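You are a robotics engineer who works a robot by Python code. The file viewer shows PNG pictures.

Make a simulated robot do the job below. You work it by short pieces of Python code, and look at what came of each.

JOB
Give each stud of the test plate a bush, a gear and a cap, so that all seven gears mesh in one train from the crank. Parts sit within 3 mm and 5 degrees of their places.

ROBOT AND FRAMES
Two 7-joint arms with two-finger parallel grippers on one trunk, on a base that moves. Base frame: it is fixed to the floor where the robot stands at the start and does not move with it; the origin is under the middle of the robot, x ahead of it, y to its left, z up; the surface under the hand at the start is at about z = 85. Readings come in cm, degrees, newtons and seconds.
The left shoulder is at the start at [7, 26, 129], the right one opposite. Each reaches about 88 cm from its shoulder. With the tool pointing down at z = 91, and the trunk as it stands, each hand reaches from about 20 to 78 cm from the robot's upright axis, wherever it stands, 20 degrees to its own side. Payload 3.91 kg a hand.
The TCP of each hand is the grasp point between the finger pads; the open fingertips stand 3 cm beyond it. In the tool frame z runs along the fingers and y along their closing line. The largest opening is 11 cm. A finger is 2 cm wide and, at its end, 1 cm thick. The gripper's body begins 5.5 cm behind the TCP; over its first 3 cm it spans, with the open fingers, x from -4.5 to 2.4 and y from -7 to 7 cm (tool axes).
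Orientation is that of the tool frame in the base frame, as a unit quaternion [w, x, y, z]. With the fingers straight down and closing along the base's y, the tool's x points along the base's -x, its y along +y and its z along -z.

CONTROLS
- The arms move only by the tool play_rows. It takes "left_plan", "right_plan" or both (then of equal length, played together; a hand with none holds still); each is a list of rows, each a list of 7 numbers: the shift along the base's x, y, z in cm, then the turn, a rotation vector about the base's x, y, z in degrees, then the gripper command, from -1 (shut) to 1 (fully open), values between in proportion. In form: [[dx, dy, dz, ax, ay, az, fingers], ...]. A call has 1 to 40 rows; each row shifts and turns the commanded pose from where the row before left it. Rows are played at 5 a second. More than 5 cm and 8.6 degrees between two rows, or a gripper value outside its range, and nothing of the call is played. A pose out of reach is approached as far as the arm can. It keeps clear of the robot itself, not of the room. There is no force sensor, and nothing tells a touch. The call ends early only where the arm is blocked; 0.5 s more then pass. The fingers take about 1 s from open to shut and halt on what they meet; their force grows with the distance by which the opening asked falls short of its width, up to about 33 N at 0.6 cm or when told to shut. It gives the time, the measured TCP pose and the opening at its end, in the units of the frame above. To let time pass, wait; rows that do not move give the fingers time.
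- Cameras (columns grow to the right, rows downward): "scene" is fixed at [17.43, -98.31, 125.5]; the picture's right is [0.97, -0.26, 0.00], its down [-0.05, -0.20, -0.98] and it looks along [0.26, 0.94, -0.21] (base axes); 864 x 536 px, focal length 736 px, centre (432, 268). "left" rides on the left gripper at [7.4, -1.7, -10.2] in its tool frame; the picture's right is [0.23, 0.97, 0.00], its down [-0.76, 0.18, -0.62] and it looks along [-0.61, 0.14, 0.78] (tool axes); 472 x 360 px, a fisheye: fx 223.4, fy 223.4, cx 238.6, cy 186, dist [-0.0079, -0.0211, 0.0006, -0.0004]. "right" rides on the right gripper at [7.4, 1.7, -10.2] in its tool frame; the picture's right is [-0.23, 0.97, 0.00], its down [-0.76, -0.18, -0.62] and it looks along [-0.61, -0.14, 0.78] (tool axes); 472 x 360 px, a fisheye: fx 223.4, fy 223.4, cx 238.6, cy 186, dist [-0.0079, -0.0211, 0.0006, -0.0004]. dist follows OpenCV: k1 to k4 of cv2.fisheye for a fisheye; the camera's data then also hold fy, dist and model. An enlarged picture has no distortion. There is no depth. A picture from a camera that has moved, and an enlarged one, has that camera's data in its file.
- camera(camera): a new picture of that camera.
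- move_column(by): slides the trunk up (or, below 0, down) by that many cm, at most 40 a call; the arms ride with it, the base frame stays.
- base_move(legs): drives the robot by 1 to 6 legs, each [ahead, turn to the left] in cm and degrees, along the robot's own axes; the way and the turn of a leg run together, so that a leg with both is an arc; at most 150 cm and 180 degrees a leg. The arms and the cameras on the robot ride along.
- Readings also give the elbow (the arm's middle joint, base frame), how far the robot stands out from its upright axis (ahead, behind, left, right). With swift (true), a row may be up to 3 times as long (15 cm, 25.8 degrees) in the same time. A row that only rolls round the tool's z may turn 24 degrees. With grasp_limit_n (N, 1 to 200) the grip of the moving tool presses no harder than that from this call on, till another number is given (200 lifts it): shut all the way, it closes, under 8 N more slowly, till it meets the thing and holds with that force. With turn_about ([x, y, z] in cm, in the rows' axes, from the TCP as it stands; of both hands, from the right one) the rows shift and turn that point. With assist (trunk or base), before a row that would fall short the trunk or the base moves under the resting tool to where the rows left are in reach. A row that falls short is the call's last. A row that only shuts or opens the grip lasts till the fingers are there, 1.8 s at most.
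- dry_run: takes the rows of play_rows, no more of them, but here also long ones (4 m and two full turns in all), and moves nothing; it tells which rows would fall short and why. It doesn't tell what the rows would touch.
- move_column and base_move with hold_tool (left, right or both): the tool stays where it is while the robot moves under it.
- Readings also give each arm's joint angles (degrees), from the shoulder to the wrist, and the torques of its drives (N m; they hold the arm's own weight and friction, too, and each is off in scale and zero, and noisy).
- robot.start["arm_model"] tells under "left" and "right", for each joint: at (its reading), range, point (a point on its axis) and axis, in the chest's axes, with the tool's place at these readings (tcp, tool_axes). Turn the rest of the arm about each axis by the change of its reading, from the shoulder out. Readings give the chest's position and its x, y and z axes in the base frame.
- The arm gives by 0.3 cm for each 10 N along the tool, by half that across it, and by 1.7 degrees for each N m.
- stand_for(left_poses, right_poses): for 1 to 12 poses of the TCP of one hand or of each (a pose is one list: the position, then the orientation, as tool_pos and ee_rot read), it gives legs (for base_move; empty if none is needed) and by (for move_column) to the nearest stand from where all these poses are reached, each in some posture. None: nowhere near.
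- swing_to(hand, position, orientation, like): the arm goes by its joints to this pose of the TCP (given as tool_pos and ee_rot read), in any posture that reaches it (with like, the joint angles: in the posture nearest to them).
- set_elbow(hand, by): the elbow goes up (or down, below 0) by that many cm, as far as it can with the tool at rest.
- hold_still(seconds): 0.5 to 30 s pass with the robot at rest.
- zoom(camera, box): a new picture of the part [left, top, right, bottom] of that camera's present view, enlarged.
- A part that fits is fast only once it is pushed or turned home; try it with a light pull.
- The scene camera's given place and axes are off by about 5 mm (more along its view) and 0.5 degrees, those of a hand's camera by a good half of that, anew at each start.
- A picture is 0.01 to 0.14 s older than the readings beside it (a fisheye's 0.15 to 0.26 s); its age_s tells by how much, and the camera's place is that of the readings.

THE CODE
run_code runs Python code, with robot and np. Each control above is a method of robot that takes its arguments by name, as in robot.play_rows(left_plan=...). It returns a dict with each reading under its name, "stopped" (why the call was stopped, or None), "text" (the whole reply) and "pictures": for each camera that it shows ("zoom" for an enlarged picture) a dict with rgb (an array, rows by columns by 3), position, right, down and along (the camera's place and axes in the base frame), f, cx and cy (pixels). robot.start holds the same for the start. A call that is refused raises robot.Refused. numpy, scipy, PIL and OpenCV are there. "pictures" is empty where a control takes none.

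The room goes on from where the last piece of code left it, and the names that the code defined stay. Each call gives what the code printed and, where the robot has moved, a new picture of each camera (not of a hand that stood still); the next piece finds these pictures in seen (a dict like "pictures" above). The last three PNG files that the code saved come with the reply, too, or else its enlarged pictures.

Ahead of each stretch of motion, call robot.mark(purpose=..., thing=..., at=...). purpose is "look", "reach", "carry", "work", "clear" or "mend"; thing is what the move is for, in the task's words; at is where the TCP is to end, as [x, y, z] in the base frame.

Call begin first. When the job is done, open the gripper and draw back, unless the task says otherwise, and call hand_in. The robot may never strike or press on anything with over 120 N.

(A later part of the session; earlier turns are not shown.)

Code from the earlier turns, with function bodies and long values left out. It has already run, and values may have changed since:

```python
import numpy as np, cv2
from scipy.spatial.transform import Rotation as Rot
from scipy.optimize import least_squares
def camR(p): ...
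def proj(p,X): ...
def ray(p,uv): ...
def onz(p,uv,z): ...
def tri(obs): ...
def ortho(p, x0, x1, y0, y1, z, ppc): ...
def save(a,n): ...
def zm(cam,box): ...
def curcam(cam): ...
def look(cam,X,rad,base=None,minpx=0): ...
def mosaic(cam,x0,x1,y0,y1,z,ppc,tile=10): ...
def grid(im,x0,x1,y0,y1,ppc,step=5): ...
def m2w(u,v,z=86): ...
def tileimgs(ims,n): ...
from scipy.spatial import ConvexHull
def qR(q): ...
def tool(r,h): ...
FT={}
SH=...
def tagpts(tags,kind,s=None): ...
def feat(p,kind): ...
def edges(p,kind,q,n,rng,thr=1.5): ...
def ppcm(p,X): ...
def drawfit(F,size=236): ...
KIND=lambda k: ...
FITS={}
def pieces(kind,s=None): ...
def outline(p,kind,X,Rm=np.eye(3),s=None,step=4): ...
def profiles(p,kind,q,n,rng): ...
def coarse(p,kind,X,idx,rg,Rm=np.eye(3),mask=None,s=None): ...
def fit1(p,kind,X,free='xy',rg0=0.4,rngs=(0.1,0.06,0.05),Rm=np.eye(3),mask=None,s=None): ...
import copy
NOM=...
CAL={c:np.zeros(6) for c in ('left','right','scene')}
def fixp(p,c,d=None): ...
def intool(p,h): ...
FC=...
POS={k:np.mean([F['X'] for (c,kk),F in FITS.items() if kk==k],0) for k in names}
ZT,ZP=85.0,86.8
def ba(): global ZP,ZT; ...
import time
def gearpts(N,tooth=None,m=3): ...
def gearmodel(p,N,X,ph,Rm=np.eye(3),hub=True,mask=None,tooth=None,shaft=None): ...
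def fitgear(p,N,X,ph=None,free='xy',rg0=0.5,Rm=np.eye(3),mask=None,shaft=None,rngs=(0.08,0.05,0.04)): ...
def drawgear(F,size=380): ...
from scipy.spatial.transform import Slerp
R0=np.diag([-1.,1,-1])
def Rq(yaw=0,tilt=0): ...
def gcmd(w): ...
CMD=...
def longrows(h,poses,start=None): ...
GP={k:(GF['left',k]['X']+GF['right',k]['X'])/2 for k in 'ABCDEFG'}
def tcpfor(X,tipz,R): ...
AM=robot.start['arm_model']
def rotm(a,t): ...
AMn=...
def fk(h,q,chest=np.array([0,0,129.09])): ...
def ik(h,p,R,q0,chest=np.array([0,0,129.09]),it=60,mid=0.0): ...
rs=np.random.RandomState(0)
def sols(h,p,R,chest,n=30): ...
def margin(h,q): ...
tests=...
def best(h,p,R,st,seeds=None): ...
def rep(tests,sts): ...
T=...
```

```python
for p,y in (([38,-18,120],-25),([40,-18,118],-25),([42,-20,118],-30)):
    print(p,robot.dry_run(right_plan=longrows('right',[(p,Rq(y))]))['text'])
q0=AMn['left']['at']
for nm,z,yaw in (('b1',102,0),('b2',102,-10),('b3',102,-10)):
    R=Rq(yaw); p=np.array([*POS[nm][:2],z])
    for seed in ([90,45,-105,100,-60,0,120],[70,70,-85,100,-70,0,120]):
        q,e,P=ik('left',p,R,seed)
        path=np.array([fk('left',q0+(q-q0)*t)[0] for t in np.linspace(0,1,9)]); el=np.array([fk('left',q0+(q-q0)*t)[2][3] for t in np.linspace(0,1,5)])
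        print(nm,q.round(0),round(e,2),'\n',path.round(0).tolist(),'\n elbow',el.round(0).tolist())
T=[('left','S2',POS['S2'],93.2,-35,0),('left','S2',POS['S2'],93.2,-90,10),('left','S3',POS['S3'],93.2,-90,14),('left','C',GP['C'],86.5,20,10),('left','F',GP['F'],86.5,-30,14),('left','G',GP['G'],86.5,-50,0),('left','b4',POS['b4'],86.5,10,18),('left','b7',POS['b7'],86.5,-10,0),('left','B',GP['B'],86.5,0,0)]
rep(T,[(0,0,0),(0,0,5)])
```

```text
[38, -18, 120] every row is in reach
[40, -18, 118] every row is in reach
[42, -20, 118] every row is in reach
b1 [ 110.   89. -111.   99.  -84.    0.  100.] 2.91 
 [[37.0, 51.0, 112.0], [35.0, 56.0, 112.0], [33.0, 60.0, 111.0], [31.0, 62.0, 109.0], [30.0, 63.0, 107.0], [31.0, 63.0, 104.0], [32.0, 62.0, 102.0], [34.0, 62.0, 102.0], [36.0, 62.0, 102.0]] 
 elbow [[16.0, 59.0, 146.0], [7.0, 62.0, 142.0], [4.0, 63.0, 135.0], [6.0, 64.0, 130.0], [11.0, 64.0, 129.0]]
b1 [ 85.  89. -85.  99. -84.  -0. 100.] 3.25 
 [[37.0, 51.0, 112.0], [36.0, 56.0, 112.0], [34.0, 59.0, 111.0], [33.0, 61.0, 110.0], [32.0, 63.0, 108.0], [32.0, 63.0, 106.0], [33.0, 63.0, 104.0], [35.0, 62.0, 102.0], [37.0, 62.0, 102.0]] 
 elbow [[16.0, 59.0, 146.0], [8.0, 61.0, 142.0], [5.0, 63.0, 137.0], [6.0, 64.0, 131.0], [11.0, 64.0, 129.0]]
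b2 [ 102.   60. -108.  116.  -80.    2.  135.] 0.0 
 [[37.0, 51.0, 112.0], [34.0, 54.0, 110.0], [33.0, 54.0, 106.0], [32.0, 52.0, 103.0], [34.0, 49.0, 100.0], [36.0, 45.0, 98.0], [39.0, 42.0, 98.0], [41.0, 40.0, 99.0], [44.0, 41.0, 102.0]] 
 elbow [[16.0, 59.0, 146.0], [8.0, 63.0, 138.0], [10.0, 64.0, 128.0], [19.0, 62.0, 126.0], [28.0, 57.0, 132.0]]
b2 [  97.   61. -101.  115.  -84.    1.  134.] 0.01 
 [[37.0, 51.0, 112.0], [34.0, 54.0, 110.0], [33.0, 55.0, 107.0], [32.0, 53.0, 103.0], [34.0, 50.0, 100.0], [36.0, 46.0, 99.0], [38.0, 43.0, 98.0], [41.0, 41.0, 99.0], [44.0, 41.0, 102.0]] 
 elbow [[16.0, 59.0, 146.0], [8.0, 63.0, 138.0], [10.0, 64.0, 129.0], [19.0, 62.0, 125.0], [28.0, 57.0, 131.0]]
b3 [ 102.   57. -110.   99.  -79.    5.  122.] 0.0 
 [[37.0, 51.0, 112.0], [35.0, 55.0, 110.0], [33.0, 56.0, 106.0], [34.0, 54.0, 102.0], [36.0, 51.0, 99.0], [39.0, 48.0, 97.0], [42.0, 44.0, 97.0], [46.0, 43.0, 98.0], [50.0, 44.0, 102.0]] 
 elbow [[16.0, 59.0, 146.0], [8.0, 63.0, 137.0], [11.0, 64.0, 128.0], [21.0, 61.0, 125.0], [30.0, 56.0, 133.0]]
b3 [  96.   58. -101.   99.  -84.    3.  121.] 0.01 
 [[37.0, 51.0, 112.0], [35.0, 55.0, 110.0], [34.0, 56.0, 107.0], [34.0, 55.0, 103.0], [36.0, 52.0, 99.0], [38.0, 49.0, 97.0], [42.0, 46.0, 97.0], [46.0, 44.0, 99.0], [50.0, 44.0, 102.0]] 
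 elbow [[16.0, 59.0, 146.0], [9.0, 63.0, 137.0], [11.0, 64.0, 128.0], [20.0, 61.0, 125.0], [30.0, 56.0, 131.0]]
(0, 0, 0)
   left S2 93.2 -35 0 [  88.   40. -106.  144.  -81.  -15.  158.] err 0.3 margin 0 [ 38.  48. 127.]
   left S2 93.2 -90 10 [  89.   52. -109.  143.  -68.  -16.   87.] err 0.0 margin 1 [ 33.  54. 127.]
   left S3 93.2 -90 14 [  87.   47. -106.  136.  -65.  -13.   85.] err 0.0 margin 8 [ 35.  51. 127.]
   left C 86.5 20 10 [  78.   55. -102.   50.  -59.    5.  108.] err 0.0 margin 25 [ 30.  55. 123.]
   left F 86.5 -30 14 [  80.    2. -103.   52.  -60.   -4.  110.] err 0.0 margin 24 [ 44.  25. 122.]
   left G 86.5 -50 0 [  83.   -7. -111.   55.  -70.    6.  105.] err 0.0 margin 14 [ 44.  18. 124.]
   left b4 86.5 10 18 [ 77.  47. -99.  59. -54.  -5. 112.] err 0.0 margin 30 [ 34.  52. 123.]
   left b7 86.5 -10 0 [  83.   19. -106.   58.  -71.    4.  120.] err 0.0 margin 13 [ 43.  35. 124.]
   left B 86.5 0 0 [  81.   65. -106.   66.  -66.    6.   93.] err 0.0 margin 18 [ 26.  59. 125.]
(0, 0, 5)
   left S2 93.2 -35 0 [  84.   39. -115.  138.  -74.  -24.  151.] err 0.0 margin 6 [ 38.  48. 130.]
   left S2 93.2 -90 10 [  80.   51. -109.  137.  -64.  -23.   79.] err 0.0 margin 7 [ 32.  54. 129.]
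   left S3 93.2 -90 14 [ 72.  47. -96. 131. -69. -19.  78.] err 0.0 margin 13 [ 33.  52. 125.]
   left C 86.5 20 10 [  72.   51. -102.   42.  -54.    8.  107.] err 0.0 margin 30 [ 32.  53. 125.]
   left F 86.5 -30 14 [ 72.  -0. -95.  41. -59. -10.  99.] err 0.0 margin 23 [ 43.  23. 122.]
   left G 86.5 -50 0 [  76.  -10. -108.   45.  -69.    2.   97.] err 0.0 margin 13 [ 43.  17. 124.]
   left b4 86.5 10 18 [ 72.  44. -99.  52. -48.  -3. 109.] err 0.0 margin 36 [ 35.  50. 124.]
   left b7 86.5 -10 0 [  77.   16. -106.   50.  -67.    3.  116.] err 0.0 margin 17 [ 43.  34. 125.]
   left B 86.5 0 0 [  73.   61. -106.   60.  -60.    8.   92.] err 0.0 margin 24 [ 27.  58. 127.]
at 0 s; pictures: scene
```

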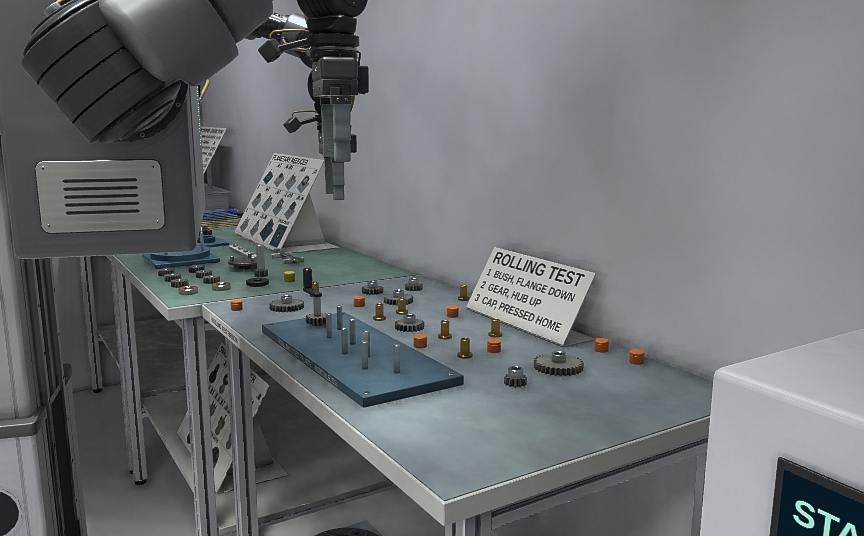

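```python
T=[('left','S2',POS['S2'],93.2,-45,0),('left','S1',POS['S1'],93.2,-35,0),('left','b1',POS['b1'],93,0,0),('left','b1',POS['b1'],97,0,0),('left','A',GP['A'],86.5,0,0),('left','A',GP['A'],93,0,0),('left','c7',POS['c7'],85.6,10,0),('left','c7',POS['c7'],92,10,0),('left','c1',POS['c1'],92,-10,0),('left','C',GP['C'],86.5,20,8),('left','F',GP['F'],86.5,-30,12),('left','G',GP['G'],86.5,-50,0),('left','S7',POS['S7'],93.2,-60,0),('left','S7',POS['S7'],88,-60,0)]
rep(T,[(0,0,6),(0,0,9)])
ch=np.array([0,0,135.09])
for z in (98,100,102):
  for seed in ([70,75,-85,100,-70,0,100],[50,80,-65,100,-70,0,100]):
    q,e,P=ik('left',np.array([*POS['b1'][:2],z]),Rq(0),seed,ch)
    path=np.array([fk('left',q0+(q-q0)*t,ch)[0] for t in np.linspace(0,1,9)])
    print(z,q.round(0),round(e,2),path.round(0).tolist())
```

```text
(0, 0, 6)
   left S2 93.2 -45 0 [  82.   39. -115.  136.  -73.  -25.  140.] err 0.0 margin 8 [ 38.  48. 130.]
   left S1 93.2 -35 0 [  82.   49. -111.  131.  -72.  -22.  135.] err 0.0 margin 12 [ 33.  53. 130.]
   left b1 93 0 0 [  77.   85. -103.   93.  -64.   -3.   98.] err 0.0 margin 20 [ 13.  63. 133.]
   left b1 97 0 0 [  83.   87. -101.   96.  -72.   -2.   99.] err 0.0 margin 12 [ 12.  64. 134.]
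   left A 86.5 0 0 [ 42.  85. -84. 112. -51. -18. 110.] err 0.0 margin 32 [ 11.  63. 131.]
   left A 93 0 0 [ 50.  91. -82. 119. -62. -14. 115.] err 0.0 margin 22 [  9.  64. 134.]
   left c7 85.6 10 0 [  50.   95. -110.  117.  -32.  -20.  110.] err 0.0 margin 27 [  6.  64. 134.]
   left c7 92 10 0 [  63.  104. -108.  125.  -48.  -18.  113.] err 0.0 margin 19 [  1.  63. 137.]
   left c1 92 -10 0 [  79.   70. -104.   97.  -66.   -7.  107.] err 0.0 margin 18 [ 23.  60. 131.]
   left C 86.5 20 8 [  71.   46. -105.   33.  -55.   14.  104.] err 0.0 margin 29 [ 33.  51. 125.]
   left F 86.5 -30 12 [ 72.  -4. -97.  32. -60.  -6.  96.] err 0.0 margin 19 [ 43.  20. 123.]
   left G 86.5 -50 0 [  73.  -10. -104.   41.  -71.   -3.   92.] err 0.0 margin 13 [ 42.  16. 124.]
   left S7 93.2 -60 0 [  85.    6. -111.  109.  -72.  -12.  132.] err 0.0 margin 12 [ 45.  27. 131.]
   left S7 88 -60 0 [  78.    6. -112.  103.  -70.  -17.  126.] err 0.0 margin 14 [ 44.  27. 126.]
(0, 0, 9)
   left S2 93.2 -45 0 [  77.   40. -114.  132.  -71.  -29.  135.] err 0.0 margin 12 [ 37.  48. 130.]
   left S1 93.2 -35 0 [  77.   49. -110.  127.  -70.  -25.  130.] err 0.0 margin 14 [ 33.  53. 131.]
   left b1 93 0 0 [  72.   83. -103.   91.  -58.   -3.   97.] err 0.0 margin 26 [ 14.  63. 135.]
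   left b1 97 0 0 [  78.   86. -102.   94.  -66.   -3.   98.] err 0.0 margin 18 [ 13.  63. 136.]
   left A 86.5 0 0 [ 39.  82. -85. 107. -47. -18. 107.] err 0.0 margin 37 [ 12.  63. 132.]
   left A 93 0 0 [  64.   88. -101.  116.  -56.  -16.  113.] err 0.0 margin 28 [ 10.  64. 136.]
   left c7 85.6 10 0 [  44.   90. -110.  113.  -26.  -20.  109.] err 0.0 margin 31 [  8.  64. 135.]
   left c7 92 10 0 [  57.  100. -110.  122.  -40.  -20.  112.] err 0.0 margin 22 [  4.  64. 139.]
   left c1 92 -10 0 [  75.   68. -104.   94.  -62.   -8.  105.] err 0.0 margin 22 [ 23.  60. 133.]
   left C 86.5 20 8 [  67.   41. -110.   23.  -50.   21.  105.] err 0.0 margin 21 [ 35.  49. 125.]
   left F 86.5 -30 12 [  71.   -9. -111.   24.  -53.    6.  100.] err 0.0 margin 14 [ 42.  17. 125.]
   left G 86.5 -50 0 [  70.  -13. -106.   32.  -68.   -1.   88.] err 0.0 margin 10 [ 41.  14. 125.]
   left S7 93.2 -60 0 [  81.    6. -111.  106.  -71.  -15.  129.] err 0.0 margin 13 [ 44.  27. 131.]
   left S7 88 -60 0 [  74.    6. -112.   98.  -69.  -19.  122.] err 0.0 margin 15 [ 43.  27. 126.]
98 [ 67.  86. -88.  95. -69.  -3.  98.] 0.0 [[37.0, 51.0, 118.0], [36.0, 55.0, 117.0], [34.0, 59.0, 115.0], [33.0, 61.0, 112.0], [32.0, 63.0, 109.0], [31.0, 63.0, 106.0], [32.0, 63.0, 102.0], [33.0, 63.0, 100.0], [34.0, 63.0, 98.0]]
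98 [ 48.  86. -67.  94. -71.  -4.  97.] 0.0 [[37.0, 51.0, 118.0], [36.0, 55.0, 117.0], [35.0, 58.0, 115.0], [34.0, 61.0, 112.0], [33.0, 62.0, 110.0], [32.0, 63.0, 106.0], [32.0, 63.0, 103.0], [33.0, 63.0, 100.0], [34.0, 63.0, 98.0]]
100 [ 70.  87. -87.  96. -73.  -3.  98.] 0.0 [[37.0, 51.0, 118.0], [36.0, 55.0, 117.0], [34.0, 59.0, 115.0], [32.0, 61.0, 113.0], [31.0, 63.0, 110.0], [31.0, 63.0, 107.0], [32.0, 63.0, 104.0], [33.0, 63.0, 102.0], [34.0, 63.0, 100.0]]
100 [ 50.  87. -66.  96. -75.  -3.  98.] 0.0 [[37.0, 51.0, 118.0], [36.0, 55.0, 117.0], [35.0, 58.0, 115.0], [34.0, 61.0, 113.0], [33.0, 62.0, 111.0], [32.0, 63.0, 108.0], [32.0, 63.0, 105.0], [33.0, 63.0, 102.0], [34.0, 63.0, 100.0]]
102 [ 72.  88. -85.  97. -77.  -2.  99.] 0.0 [[37.0, 51.0, 118.0], [36.0, 55.0, 117.0], [34.0, 59.0, 116.0], [32.0, 61.0, 114.0], [31.0, 63.0, 111.0], [31.0, 63.0, 108.0], [31.0, 63.0, 105.0], [32.0, 63.0, 103.0], [34.0, 63.0, 102.0]]
102 [ 53.  88. -64.  97. -78.  -3.  99.] 0.0 [[37.0, 51.0, 118.0], [36.0, 55.0, 117.0], [35.0, 58.0, 116.0], [34.0, 61.0, 114.0], [33.0, 62.0, 112.0], [32.0, 63.0, 109.0], [32.0, 63.0, 106.0], [33.0, 63.0, 104.0], [34.0, 63.0, 102.0]]
at 0 s; pictures: none, as the robot has not moved
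```

```python
def mkrows(h,wps,vmax=20,amax=35,wmax=38):
    c=CMD[h]; P=[c['p']];Rs=[c['R']];G=[c['g']];V=[];B=[0]
    for w in wps:
        P.append(np.array(w['p'],float));Rs.append(w.get('R',Rs[-1]));G.append(gcmd(w['w']) if 'w' in w else G[-1]);V.append(w.get('v',vmax));B.append(w.get('b',0))
    P=np.array(P);n=len(P);Ls=np.maximum(np.linalg.norm(np.diff(P,axis=0),axis=1),1e-6);B[-1]=0
    Q=np.c_[P,np.arange(n)]; pts=[Q[0]]
    def line(a,b):
        m=max(8,int(np.linalg.norm((b-a)[:3])/0.05)); return [a+(b-a)*t for t in np.linspace(0,1,m+1)[1:]]
    for i in range(1,n):
        if B[i]>0:
            fa=min(B[i]/Ls[i-1],0.98 if B[i-1]==0 else 0.5); fb=min(B[i]/Ls[i],0.98 if B[i+1]==0 else 0.5)
            a=Q[i]+(Q[i-1]-Q[i])*fa;b=Q[i]+(Q[i+1]-Q[i])*fb
            pts+=line(pts[-1],a)
            pts+=[(1-t)**2*a+2*t*(1-t)*Q[i]+t*t*b for t in np.linspace(0,1,60)[1:]]
        else: pts+=line(pts[-1],Q[i])
    pts=np.array(pts); s=np.clip(pts[:,3],0,n-1); sl=Slerp(np.arange(n),Rot.from_matrix(Rs)); ro=sl(s)
    dp=np.linalg.norm(np.diff(pts[:,:3],axis=0),axis=1); da=np.degrees((ro[1:]*ro[:-1].inv()).magnitude())
    ds=np.maximum(np.hypot(dp,da*0.25),1e-9); seg=np.minimum(((s[1:]+s[:-1])/2).astype(int),n-2)
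    vl=ds/np.maximum(np.maximum(dp/np.array(V)[seg],da/wmax),ds/25)
    v=np.r_[0,np.minimum(vl[1:],vl[:-1]),0]
    for i in range(1,len(v)): v[i]=min(v[i],np.sqrt(v[i-1]**2+2*amax*ds[i-1]))
    for i in range(len(v)-2,-1,-1): v[i]=min(v[i],np.sqrt(v[i+1]**2+2*amax*ds[i]))
    t=np.r_[0,np.cumsum(2*ds/np.maximum(v[1:]+v[:-1],1e-6))]; N=max(1,int(np.ceil(t[-1]/0.2))); tt=np.linspace(0,t[-1],N+1)
    X=np.stack([np.interp(tt,t,pts[:,k]) for k in range(4)],1); X[-1]=Q[-1]; ss=np.clip(X[:,3],0,n-1); ro=sl(ss)
    rows=np.c_[np.diff(X[:,:3],axis=0),np.degrees((ro[1:]*ro[:-1].inv()).as_rotvec()),np.interp(ss,np.arange(n),G)[1:]]
    return rows.tolist()
LOG=[]
def show(r,h='left'):
    t,Rm=tool(r,h); c=CMD[h]
    print(f"t={r['time_s']} stopped={r['stopped']} pos={t} d={t-c['p']} drot={np.degrees(Rot.from_matrix(Rm@c['R'].T).as_rotvec()).round(2)} w={r[h+'_gripper_width']} q={r[h+'_joint angles']} chest={r['chest position']}")
    for k in r:
        if 'short' in k: print(k,r[k])
def play(h,rows,**kw):
    global LAST
    r=robot.play_rows(**{h+'_plan':rows},**kw); c=CMD[h]
    for w in rows:
        c['p']=c['p']+np.array(w[:3]); c['R']=Rot.from_rotvec(np.radians(w[3:6])).as_matrix()@c['R']; c['g']=w[6]
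    LAST=r; show(r,h); LOG.append((h,copy.deepcopy(c),{k:v for k,v in r.items() if k!='pictures'})); return r
def go(h,wps,mark,check=True,**kw):
    rows=mkrows(h,wps); assert len(rows)<=40,len(rows)
    if check:
        d=robot.dry_run(**{h+'_plan':rows})
        if 'every row is in reach' not in d['text']: print('NOT PLAYED:',d['text']); return None
    robot.mark(purpose=mark[0],thing=mark[1],at=[float(a) for a in wps[-1]['p']])
    return play(h,rows,**kw)
r=go('right',[dict(p=[39,-18,118],R=Rq(-25))],('clear','room over the test plate'))
print(r['text'])
robot.mark(purpose='reach',thing='bush',at=[float(POS['b1'][0]),float(POS['b1'][1]),98.0])
r=robot.move_column(by=7); print(r['text'])
```

```text
t=2.5 stopped=None pos=[ 39.07 -18.03 117.92] d=[ 0.07 -0.03 -0.08] drot=[0.14 0.09 0.04] w=11.0 q=[128.8, 28.6, -106.9, 132.6, -68.5, 26.6, -140.9] chest=[0.02, 0.04, 129.05]
time_s: 2.5
left_tool_pos: [37.43, 50.86, 111.49]
left_ee_rot: [0.0, 0.0, 1.0, 0.0]
left_gripper_width: 10.99
left_joint angles: [-19.2, 118.6, 10.6, 120.3, -66.7, 17.7, 131.6]
left_joint torques: [10.11, 15.12, 4.08, -3.01, 0.16, 0.11, 0.07]
left_elbow: [16.24, 58.93, 146.02]
right_tool_pos: [39.07, -18.03, 117.92]
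right_ee_rot: [-0.001, 0.216, 0.976, 0.001]
right_gripper_width: 11.0
right_joint angles: [128.8, 28.6, -106.9, 132.6, -68.5, 26.6, -140.9]
right_joint torques: [16.58, -1.57, 5.19, -2.82, 0.05, 0.08, 0.14]
right_elbow: [34.73, -41.74, 150.06]
right joints allow a turn about the tool's z of: [310.0, -30.0]
trunk travel left (down, up): [-80.0, 14.0]
robot x, y, heading: [0.04, -0.09, -0.3]
stands out: [43.9, 28.4, 67.3, 48.6]
chest position: [0.02, 0.04, 129.05]
chest axes: [[1.0, 0.0, -0.0003], [0.0, 1.0, 0.0001], [0.0003, -0.0001, 1.0]]
time_s: 4.0
left_tool_pos: [37.39, 50.89, 118.38]
left_ee_rot: [0.0, 0.0, 1.0, 0.0]
left_gripper_width: 10.99
left_joint angles: [-19.2, 118.6, 10.7, 120.4, -66.9, 17.8, 131.6]
left_joint torques: [10.27, 15.34, 3.66, -3.21, 0.03, 0.15, -0.01]
left_elbow: [16.13, 59.2, 152.45]
right_tool_pos: [39.08, -18.09, 124.87]
right_ee_rot: [-0.001, 0.216, 0.976, 0.0]
right_gripper_width: 11.0
right_joint angles: [129.0, 28.5, -107.0, 132.5, -68.4, 26.7, -141.1]
right_joint torques: [16.33, -0.72, 4.79, -2.92, -0.05, 0.07, 0.06]
right_elbow: [34.26, -41.43, 156.96]
trunk travel left (down, up): [-87.0, 7.0]
robot x, y, heading: [0.04, -0.09, -0.3]
stands out: [43.9, 28.4, 67.3, 48.5]
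chest position: [-0.05, 0.1, 136.01]
chest axes: [[1.0, 0.0, -0.0004], [0.0, 1.0, -0.0003], [0.0004, 0.0003, 1.0]]
at 4 s; pictures: scene, right, left
```

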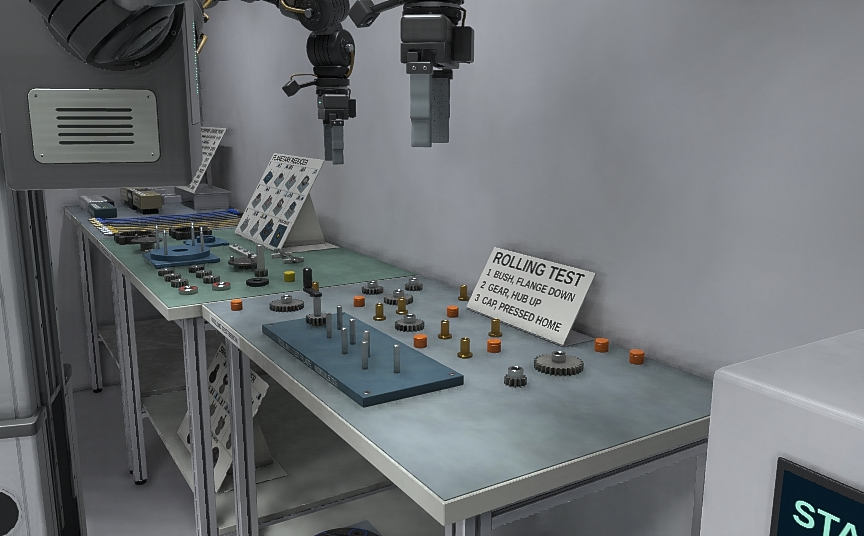

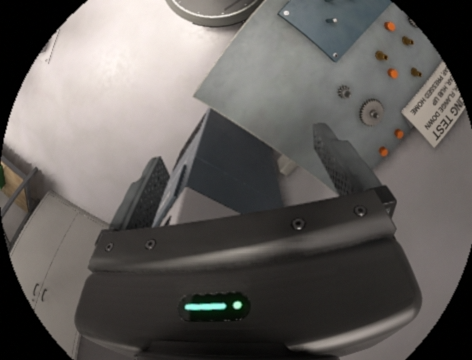

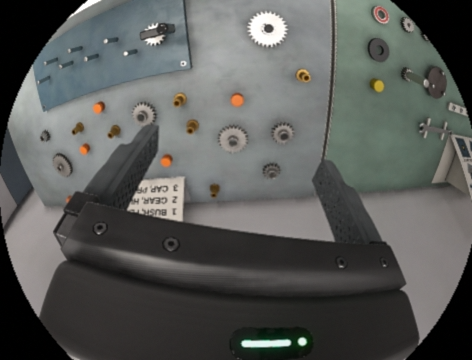

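```python
CMD['left']['p']=CMD['left']['p']+[0,0,7]; CMD['right']['p']=CMD['right']['p']+[0,0,7]; LAST=r
def camtool(p,h):
    p=p.get('raw',p); N=camR(NOM[h]); Rm=camR(p).T@N; return p['position']-Rm@NOM[h]['position'],Rm
OBS=[]  # (pose id, cam, key, fit)
for (c,k),F in FITS.items(): OBS.append((0,c,k,F))
PID=[0]
def observe(cam,keys,rg0=0.5,draw=None,store=True):
    P=curcam(cam); Pc=fixp(P,CAL[cam]); PID[0]+=1; out={}; ims=[]
    for k in keys:
        X=POS[k]; kind=KIND(k); hh=SH[kind]['h']
        q=fixp(look(cam,X+[0,0,hh/2],2.8,base=Pc),CAL[cam])
        F=fit1(q,kind,X,rg0=rg0,rngs=(0.08,0.05,0.04)); out[k]=F; ims.append(drawfit(F,200)); cv2.putText(ims[-1],k,(3,14),0,0.5,(255,255,0),1)
        if store: OBS.append((PID[0],cam,k,F))
        print(cam,k,'d',(F['X']-X)[:2],'res',round(np.median(abs(F['res'])),2),len(F['res']),'sc',round(F['sc']))
    if draw: save(tileimgs(ims,7),draw)
    return out
for h in ('left','right'):
    t,Rm=camtool(curcam(h),h); t2,R2=tool(r,h); print(h,t,t2,CMD[h]['p'],np.degrees(Rot.from_matrix(Rm@R2.T).as_rotvec()))
o=observe('right',['S7','c3','c4','c5','c6','b5','b6','b7'],draw='o1.png')
o=observe('left',['S1','S2','S3','S4','S5','S6','S7','b1','b2','b3','b4','b5','b6','c1','c2','c3','c4'],draw='o2.png')
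```

```text
left [ 37.156  50.973 118.413] [ 37.39  50.89 118.38] [ 37.36  50.9  118.58] [-0.035  0.123  0.074]
right [ 39.06  -17.876 125.134] [ 39.08 -18.09 124.87] [ 39. -18. 125.] [-0.026 -0.057 -0.02 ]
right S7 d [ 0.001 -0.025] res 0.31 126 sc 55
right c3 d [0.023 0.077] res 0.18 121 sc 61
right c4 d [0.044 0.03 ] res 0.19 122 sc 61
right c5 d [ 0.05  -0.041] res 0.11 91 sc 46
right c6 d [ 0.053 -0.045] res 0.12 80 sc 39
right b5 d [0.037 0.064] res 0.3 128 sc 59
right b6 d [0.029 0.027] res 0.47 140 sc 64
right b7 d [0.034 0.06 ] res 0.34 134 sc 62
left S1 d [-0.178  0.035] res 0.41 141 sc 63
left S2 d [-0.158  0.04 ] res 0.34 143 sc 60
left S3 d [-0.163  0.061] res 0.37 151 sc 62
left S4 d [-0.143  0.067] res 0.27 145 sc 59
left S5 d [-0.149  0.087] res 0.31 144 sc 59
left S6 d [-0.158  0.089] res 0.17 53 sc 21
left S7 d [-0.14   0.035] res 0.21 143 sc 58
left b1 d [-0.2   -0.072] res 0.51 107 sc 49
left b2 d [-0.205 -0.006] res 0.26 100 sc 45
left b3 d [-0.226 -0.006] res 0.18 91 sc 40
left b4 d [-0.293 -0.006] res 0.15 79 sc 32
left b5 d [-0.216  0.046] res 0.1 106 sc 47
left b6 d [-0.21   0.068] res 0.18 124 sc 56
left c1 d [-0.216 -0.039] res 0.1 94 sc 43
left c2 d [-0.25  0.01] res 0.22 82 sc 37
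left c3 d [-0.184  0.043] res 0.17 114 sc 56
left c4 d [-0.219  0.064] res 0.2 99 sc 49
at 4 s; pictures: o1.png, o2.png
```

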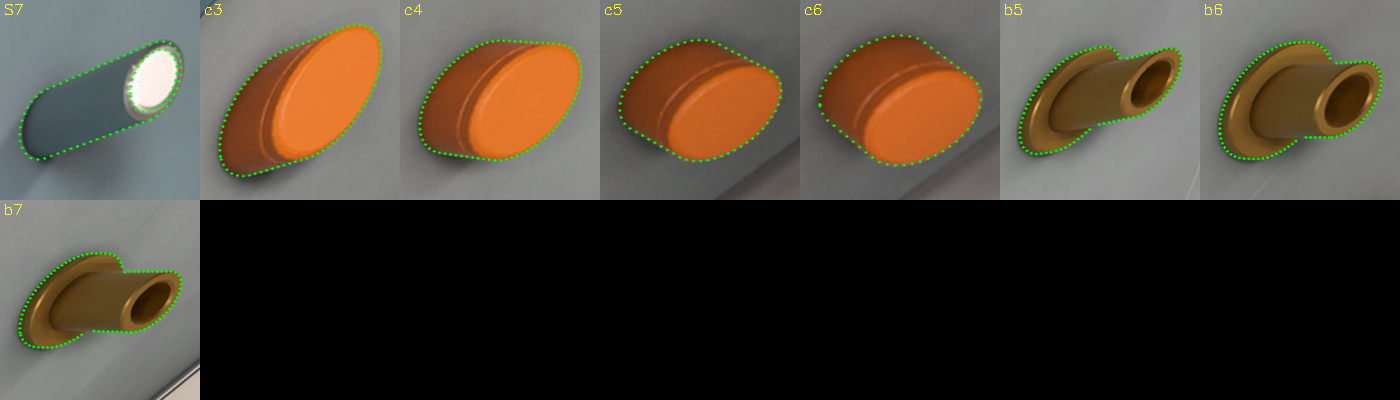

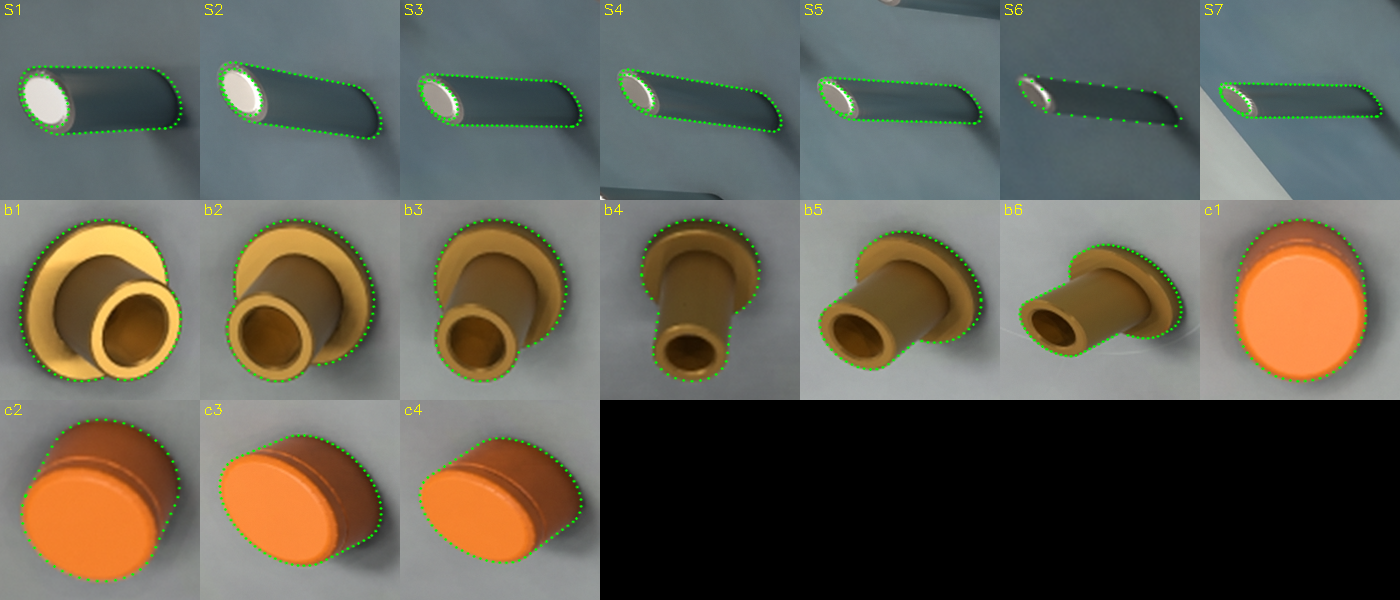

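```python
NOMR={h:camR(NOM[h]) for h in NOM}
def rebase(p,h,T):
    p=p.get('raw',p); q={k:v for k,v in p.items()}; t,Rm=T; M=NOMR[h]@Rm.T
    q.update(position=t+Rm@NOM[h]['position'],right=M[0],down=M[1],along=M[2],T=T); return q
for i,(pid,c,k,F) in enumerate(OBS):
    if c!='scene': F['p']=rebase(F['p'],c,tool(robot.start if pid==0 else LAST,c))
_zm=zm
def zm(cam,box):
    p=robot.zoom(camera=cam,box=[float(b) for b in box])['pictures']['zoom']
    return p if cam=='scene' else rebase(p,cam,tool(LAST,cam))
def curcam(cam):
    p=robot.camera(camera=cam)['pictures'][cam]
    return p if cam=='scene' else rebase(p,cam,tool(LAST,cam))
def Rquat(R):
    q=Rot.from_matrix(R).as_quat(); return [float(q[3]),float(q[0]),float(q[1]),float(q[2])]
tgt=np.array([*POS['b1'][:2],98.0]); q,e,P=ik('left',tgt,Rq(0),[65,85,-88,95,-66,0,100],np.array([0,0,136.05])); print(q,e)
robot.mark(purpose='reach',thing='bush',at=tgt.tolist())
r=robot.swing_to(hand='left',position=tgt.tolist(),orientation=Rquat(Rq(0)),like=[float(a) for a in q])
CMD['left'].update(p=tgt,R=Rq(0)); LAST=r; show(r); print(r['text'])
```

```text
[ 65.511  85.677 -88.051  94.032 -67.693  -3.305  97.671] 2.6290990219873644e-06
t=7.3 stopped=None pos=[33.98 62.78 98.03] d=[-0.016  0.045  0.03 ] drot=[-0.11  0.11  0.11] w=10.99 q=[56.4, 85.5, -78.2, 93.7, -68.5, -3.8, 97.3] chest=[0.08, 0.01, 136.16]
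time_s: 7.3
left_tool_pos: [33.98, 62.78, 98.03]
left_ee_rot: [-0.001, -0.001, 1.0, -0.001]
left_gripper_width: 10.99
left_joint angles: [56.4, 85.5, -78.2, 93.7, -68.5, -3.8, 97.3]
left_joint torques: [8.51, 11.55, 4.21, -0.31, 0.05, 0.05, 0.04]
left_elbow: [12.42, 63.56, 133.16]
right_tool_pos: [39.04, -18.02, 125.02]
right_ee_rot: [0.0, 0.216, 0.976, 0.001]
right_gripper_width: 11.0
right_joint angles: [128.8, 28.5, -107.2, 132.6, -68.3, 26.3, -141.0]
right_joint torques: [16.67, -0.88, 4.73, -2.99, 0.11, 0.05, 0.18]
right_elbow: [34.48, -41.44, 157.33]
trunk travel left (down, up): [-87.0, 7.0]
robot x, y, heading: [0.04, -0.09, -0.3]
stands out: [43.9, 28.4, 69.8, 48.5]
chest position: [0.08, 0.01, 136.16]
chest axes: [[1.0, 0.0, 0.0001], [0.0, 1.0, -0.0002], [-0.0001, 0.0002, 1.0]]
at 7 s; pictures: scene, left
```

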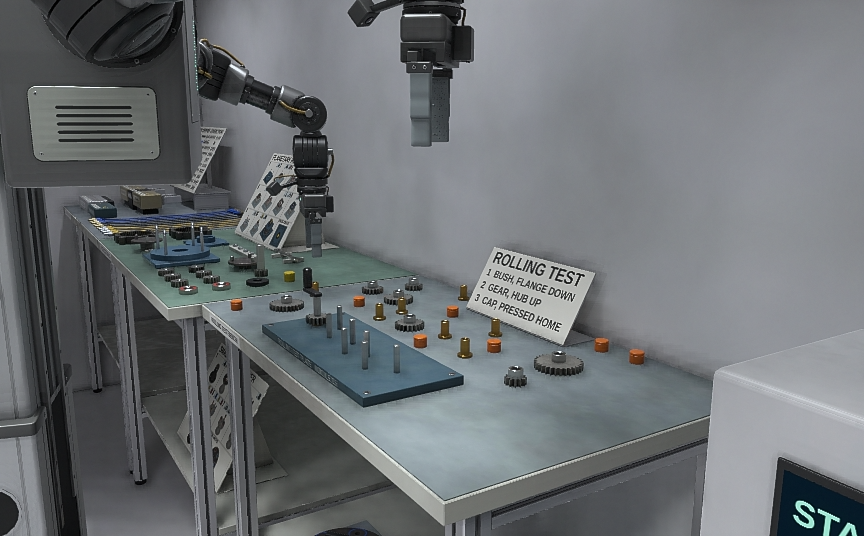

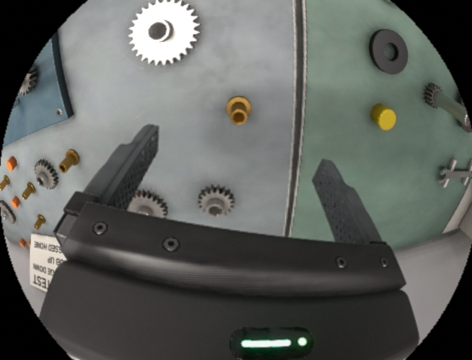

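```python
o=observe('left',['b1','b2'],draw='o1.png')
SCN=[]  # scene sightings of the left fingertips: (picture, tool pose, local point, uv)
SCN.append((FT['scene','right'],tool(robot.start,'right'),[0,-6.2,3],(488,364.5)))
SCN.append((FT['scene','left'],tool(robot.start,'left'),[0,-6.2,3],(479,372.5)))
def ba2(freeshape=False,verb=True):
    global ZT,ZP
    ks=sorted({k for _,_,k,_ in OBS}); pids=sorted({(pid,c) for pid,c,_,_ in OBS if c!='scene'})
    v0=np.concatenate([CAL['left'],CAL['right'],CAL['scene'],[ZT,ZP],[1.0,3.0,5.55]]+[POS[k][:2] for k in ks]+[np.zeros(6*len(pids))])
    n0=23+2*len(ks); LL=[tagpts(F['tags'],F['kind'])[::2] for _,_,_,F in OBS]
    def unpack(v):
        cal={'left':v[:6],'right':v[6:12],'scene':v[12:18]}
        pos={k:np.array([v[23+2*i],v[24+2*i],v[19] if k[0]=='S' else v[18]]) for i,k in enumerate(ks)}
        return cal,pos,v[20:23],{pc:v[n0+6*i:n0+6*i+6] for i,pc in enumerate(pids)}
    def f(v,verb=False):
        cal,pos,fg,dl=unpack(v); R_=[]; cache={}
        for (pid,c,k,F),L in zip(OBS,LL):
            if (pid,c) not in cache:
                q=fixp(F['p'],cal[c],dl.get((pid,c))); cache[pid,c]={a:q[a] for a in('position','right','down','along')}
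            p=dict(cache[pid,c],f=F['p']['f'],cx=F['p']['cx'],cy=F['p']['cy'])
            r=((proj(p,pos[k]+L)-F['e'][::2])*F['tags'][::2,8:10]).sum(1)/F['sc']/0.02
            R_.append(np.sign(r)*np.sqrt(np.log1p(r*r))*np.sqrt(8/len(r)))
        for h,q,(sx,sy),uv in FC:
            p=fixp(intool(q,h),cal[h]); R_.append((proj(p,np.array([sx*fg[0],sy*fg[2],fg[1]]))-uv)/3)
        R_.append((fg-[1,3,5.5])/[0.05,0.03,0.05])
        for h in('left','right'): R_.append(cal[h]/[.3,.3,.8,.3,.3,.3])
        R_.append(cal['scene']/[.5,.5,1.5,.5,.5,.5])
        for pc in pids: R_.append(dl[pc]/[.05,.05,.05,.1,.1,.1])
        for q,(t,Rm),L,uv in SCN:
            p=fixp(q,cal['scene']); X=t+Rm@np.array(L); r=(proj(p,X)-uv)/ppcm(p,X)/0.07; R_.append(r)
            if verb: print('scene tips',r*.07)
        d=np.array([np.linalg.norm(pos[f'S{i}']-pos[f'S{i+1}']) for i in range(1,7)])-0.125*np.array([42,45,42,33,45,42])
        R_.append(d/0.01)
        return np.concatenate(R_)
    r=least_squares(f,v0,max_nfev=25); f(r.x,verb)
    cal,pos,fg,dl=unpack(r.x); CAL.update(cal); POS.update(pos); ZT,ZP=r.x[18:20]
    print('cost',round(r.cost,1),CAL,'Z',ZT,ZP,'fg',fg)
    if verb:
        for pc in pids: print(pc,dl[pc])
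t0=time.time(); ba2(); print(time.time()-t0)
print({k:v[:2].round(2).tolist() for k,v in POS.items()})
```

```text
left b1 d [ 0.027 -0.118] res 0.2 169 sc 74
left b2 d [ 0.01  -0.051] res 0.25 173 sc 73
scene tips [ 0.025 -0.06 ]
scene tips [ 0.076 -0.039]
cost 91.9 {'left': array([-0.236, -0.067,  0.487, -0.419,  0.019, -0.364]), 'right': array([ 0.151,  0.21 , -0.643, -0.066, -0.123, -0.019]), 'scene': array([-0.141,  0.145, -0.241,  0.121, -0.103,  0.14 ])} Z 85.00569989500593 86.58650417569422 fg [0.985 2.983 5.582]
(0, 'left') [-0.022 -0.008  0.017  0.001  0.013 -0.032]
(0, 'right') [ 0.061  0.011  0.029  0.035 -0.017  0.049]
(1, 'right') [-0.01   0.025 -0.003 -0.013 -0.023 -0.013]
(2, 'left') [ 0.001 -0.02   0.043 -0.024  0.034 -0.018]
(3, 'left') [ 0.025 -0.011 -0.036  0.027 -0.01  -0.032]
7.418339729309082
{'S1': [34.96, 30.32], 'S2': [32.47, 25.7], 'S3': [35.83, 21.19], 'S4': [33.74, 16.38], 'S5': [36.97, 13.81], 'S6': [35.67, 8.34], 'S7': [40.05, 5.44], 'b1': [34.07, 62.61], 'b2': [44.29, 40.43], 'b3': [49.61, 43.75], 'b4': [65.18, 51.07], 'b5': [53.49, 25.5], 'b6': [53.8, 14.45], 'b7': [62.81, 24.23], 'c1': [42.11, 51.6], 'c2': [58.98, 38.82], 'c3': [47.83, 21.55], 'c4': [59.51, 15.84], 'c5': [77.62, 11.36], 'c6': [80.29, 4.3], 'c7': [16.96, 55.1]}
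at 7 s; pictures: o1.png
```

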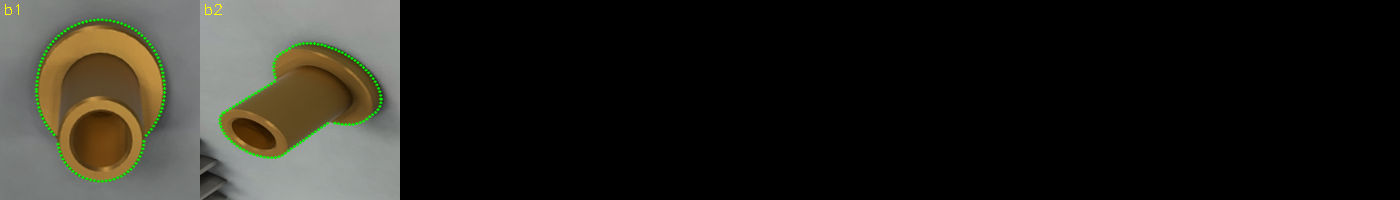

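```python
def hv(X,z,R): return (tcpfor(X,z,R),R)
BPLAN=[('b1','S1',0,-35,0),('b2','S2',-20,-40,0),('b3','S3',-15,-45,0),('b5','S4',-30,-50,0),('b7','S5',-15,-55,0),('b4','S6',10,-60,18),('b6','S7',-45,-60,0)]
seq=[]
for b,S,y1,y2,tl in BPLAN:
    Ra,Rb=Rq(y1,tl),Rq(y2,tl)
    seq.append([hv(POS[b],91,Ra),hv(POS[b],86.1,Ra),hv(POS[b],91,Ra),hv(POS[S],94,Rb),hv(POS[S],87.7,Rb),hv(POS[S],92.5,Rb)])
for idx in ([0,1,2],[2,3,4],[4,5,6]):
    d=robot.dry_run(left_plan=longrows('left',sum([seq[i] for i in idx],[]))); print(idx,d['text'])
```

```text
[0, 1, 2] every row is in reach
[2, 3, 4] every row is in reach
[4, 5, 6] every row is in reach
at 7 s; pictures: scene
```

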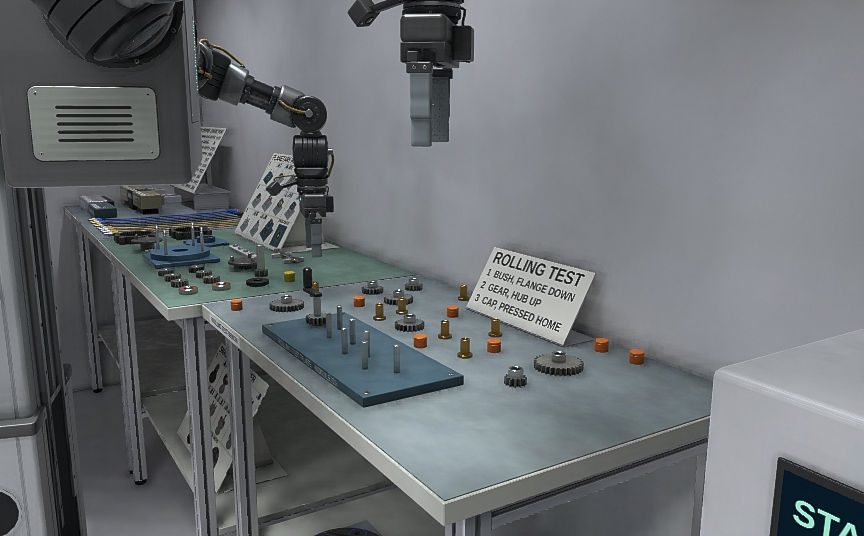

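```python
R=Rq(0); X=POS['b1']
r=go('left',[dict(p=tcpfor(X,89.5,R),R=R,w=3.6,b=1.5,v=10),dict(p=tcpfor(X,ZT+1.1,R),v=6)],('reach','bush'))
P=fixp(curcam('left'),CAL['left'])
q=fixp(look('left',X+[0,0,1.5],3.2,base=P),CAL['left']); F=fit1(q,'bush',X,rg0=0.3)
t,Rm=tool(LAST,'left'); print('in tool',(F['X']-t)@Rm)
qs=fixp(look('scene',X+[0,0,2],4),CAL['scene'])
save(tileimgs([q['rgb'],drawfit(F,472)],2),'a.png'); save(qs['rgb'],'b.png')
```

```text
t=9.1 stopped=None pos=[34.08 62.63 89.09] d=[ 0.006  0.016 -0.016] drot=[-0.11  0.34  0.11] w=3.64 q=[51.8, 78.4, -88.1, 84.4, -54.1, -3.6, 94.7] chest=[0.12, 0.01, 136.17]
in tool [ 0.101 -0.081  4.085]
at 9 s; pictures: scene, left, a.png, b.png
```

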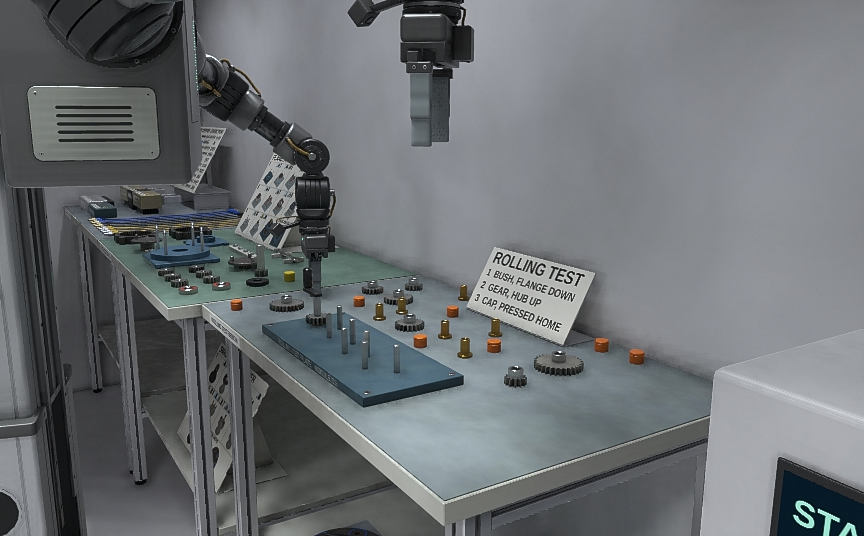

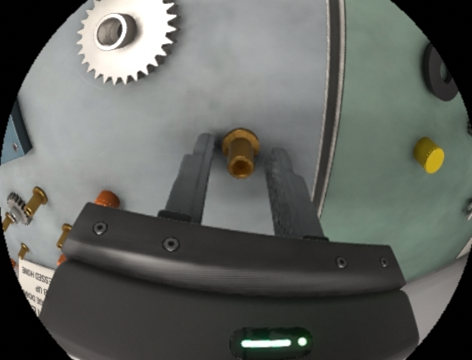

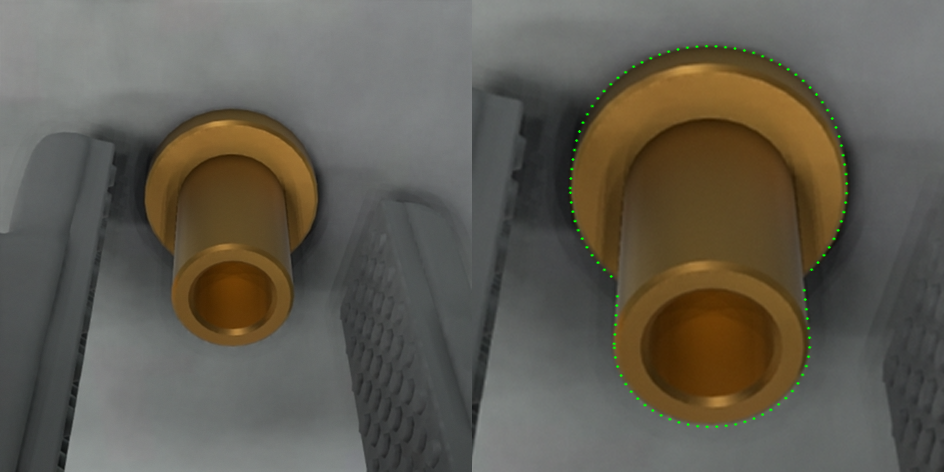

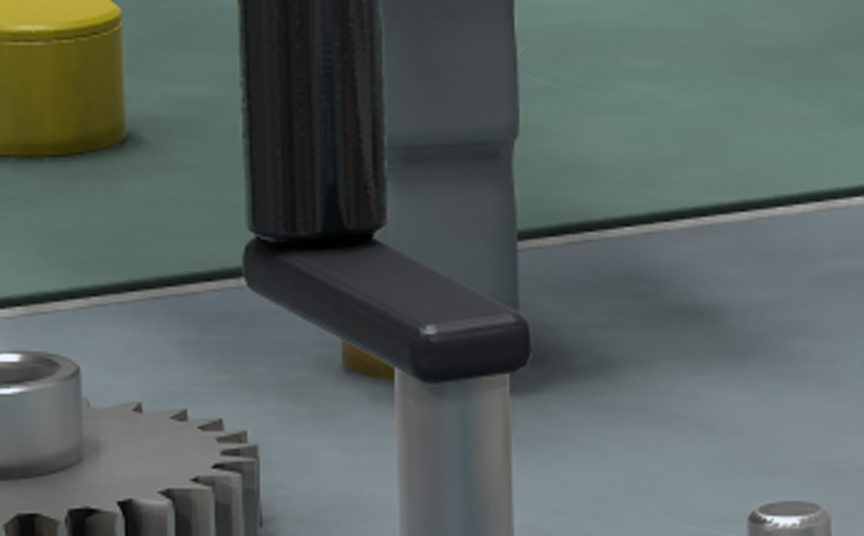

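```python
def grip(N,thing,w=0):
    robot.mark(purpose='reach',thing=thing,at=[float(a) for a in CMD['left']['p']])
    return play('left',[[0,0,0,0,0,0,gcmd(w)]],grasp_limit_n=N)
F_before=F
r=grip(16,'bush')
def fingermask(t,Rm,w,pad=0.05):
    # True where a world point's sight line is clear of the fingers
    def hid(p,uv):
        ok=np.ones(len(uv),bool)
        for s in (-1,1):
            for (z0,z1,th) in ((0.3,3,1.05),(-6,0.3,1.9)):
                B=np.array([[x,s*y,z] for x in (-1.05-pad,1.05+pad) for y in (w/2-pad,w/2+th+pad) for z in (z0,z1+pad)])
                u=proj(p,t+B@Rm.T); u=u[ConvexHull(u).vertices].astype(np.float32)
                ok&=np.array([cv2.pointPolygonTest(u,(float(a),float(b)),True)<-3 for a,b in uv])
        return ok
    return hid
def heldfit(kind,X,free='xy',cam='left',rg0=0.25,Rp=np.eye(3),rad=2.6):
    t,Rm=tool(LAST,'left'); P=fixp(curcam(cam),CAL[cam]); hh=SH[kind]['h']
    q=fixp(look(cam,X+[0,0,hh/2],rad,base=P),CAL[cam]); hid=fingermask(t,Rm,LAST['left_gripper_width'])
    F=fit1(q,kind,X,free=free,rg0=rg0,rngs=(0.06,0.04,0.03),Rm=Rp,mask=lambda L,o:hid(q,o[:,6:8]))
    F['tool']=(F['X']-t)@Rm; return F
F=heldfit('bush',F['X']); print('in tool',F['tool'],len(F['res']),np.median(abs(F['res'])))
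F3=heldfit('bush',F['X'],free='xyz',rg0=0); print('in tool xyz',F3['tool'],np.median(abs(F3['res'])))
save(tileimgs([F['p']['rgb'],drawfit(F,472)],2),'a.png')
```

```text
t=10.8 stopped=None pos=[34.12 62.67 89.12] d=[0.046 0.056 0.014] drot=[0.23 0.23 0.  ] w=1.51 q=[51.8, 78.5, -88.0, 84.6, -54.1, -4.1, 94.8] chest=[0.11, 0.01, 136.17]
in tool [ 0.034 -0.02   4.114] 75 0.243890521902284
in tool xyz [ 0.088 -0.037  3.987] 0.1303206778225863
at 11 s; pictures: scene, left, a.png
```

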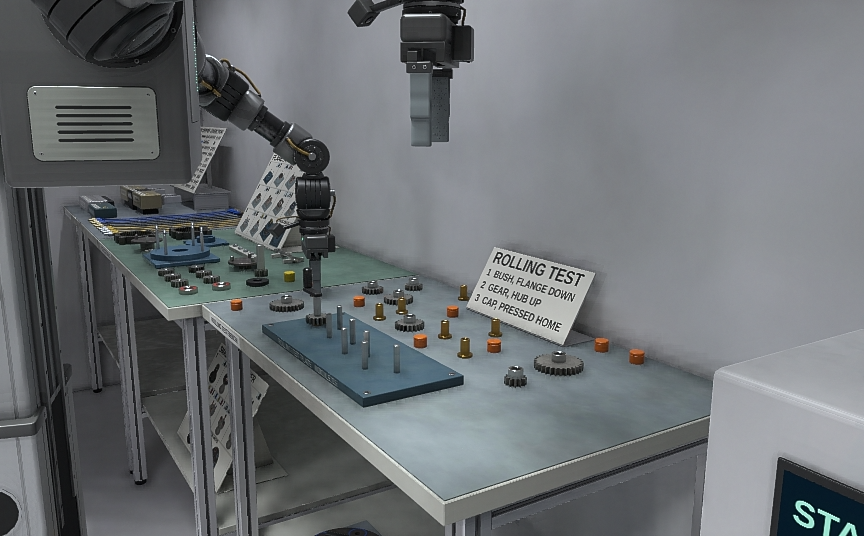

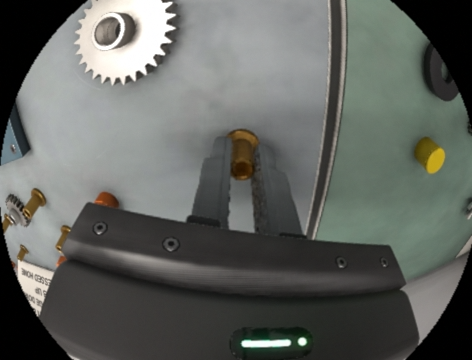

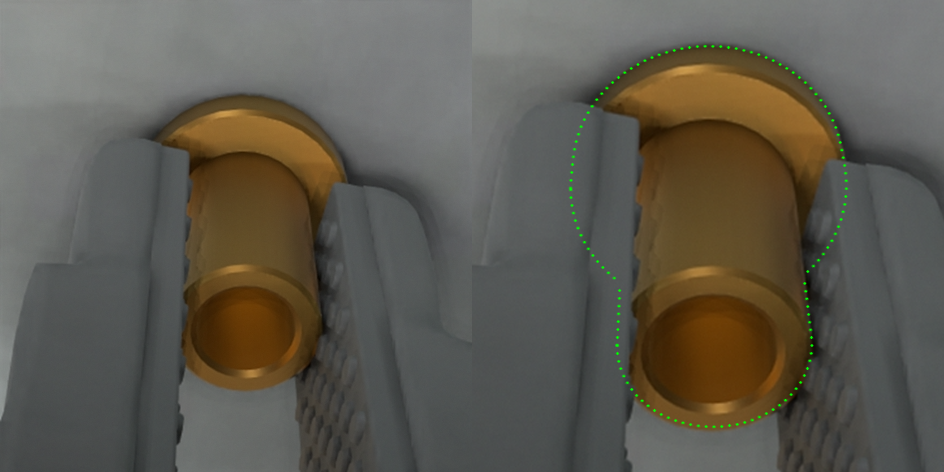

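```python
HOLD=np.array([0.04,-0.02,4.1])
def pfor(X,z,R): return np.array([X[0],X[1],z])-R@HOLD
def carry(S,R,thing,zh,ztop=93.3,via=None,lift=3.0,**kw):
    c=CMD['left']; X0=c['p']+c['R']@HOLD; X1=POS[S]
    d=(X1-X0)[:2]; L=np.linalg.norm(d); u=np.r_[d/L,0]
    Rm=Rot.from_matrix([c['R'],R]); sl=Slerp([0,1],Rm); Ri=lambda t:sl(t).as_matrix()
    w=[dict(p=pfor(X0,X0[2]+lift+2.5,c['R']),R=c['R'],b=2.5,v=14)]
    if via is not None:
        f=np.linalg.norm(np.array(via[:2])-X0[:2]); f=f/(f+np.linalg.norm(np.array(via[:2])-X1[:2]))
        w.append(dict(p=pfor(via,via[2],Ri(f)),R=Ri(f),b=8))
    else: w.append(dict(p=pfor(X0+u*min(6,L*0.3),ztop,Ri(min(6/L,0.3))),R=Ri(min(6/L,0.3)),b=4))
    w+=[dict(p=pfor(X1,ztop,R),R=R,b=2.0),dict(p=pfor(X1,zh,R),R=R,v=7)]
    return go('left',w,('carry',thing),**kw)
r=carry('S1',Rq(-35),'bush',91.7,via=[37.5,45,93.5])
t,Rm=tool(LAST,'left')
qs=fixp(look('scene',POS['S1']+[0,0,5],4),CAL['scene']); save(qs['rgb'],'b.png')
P=fixp(curcam('left'),CAL['left']); q=fixp(look('left',POS['S1']+[0,0,4],5,base=P),CAL['left']); save(q['rgb'],'a.png')
```

```text
t=14.1 stopped=None pos=[35.04 30.34 95.78] d=[ 0.034  0.027 -0.02 ] drot=[-0.25 -0.04 -0.28] w=1.5 q=[81.0, 48.5, -112.9, 129.5, -69.8, -23.0, 132.9] chest=[0.04, -0.08, 135.86]
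at 14 s; pictures: scene, left, b.png, a.png
```

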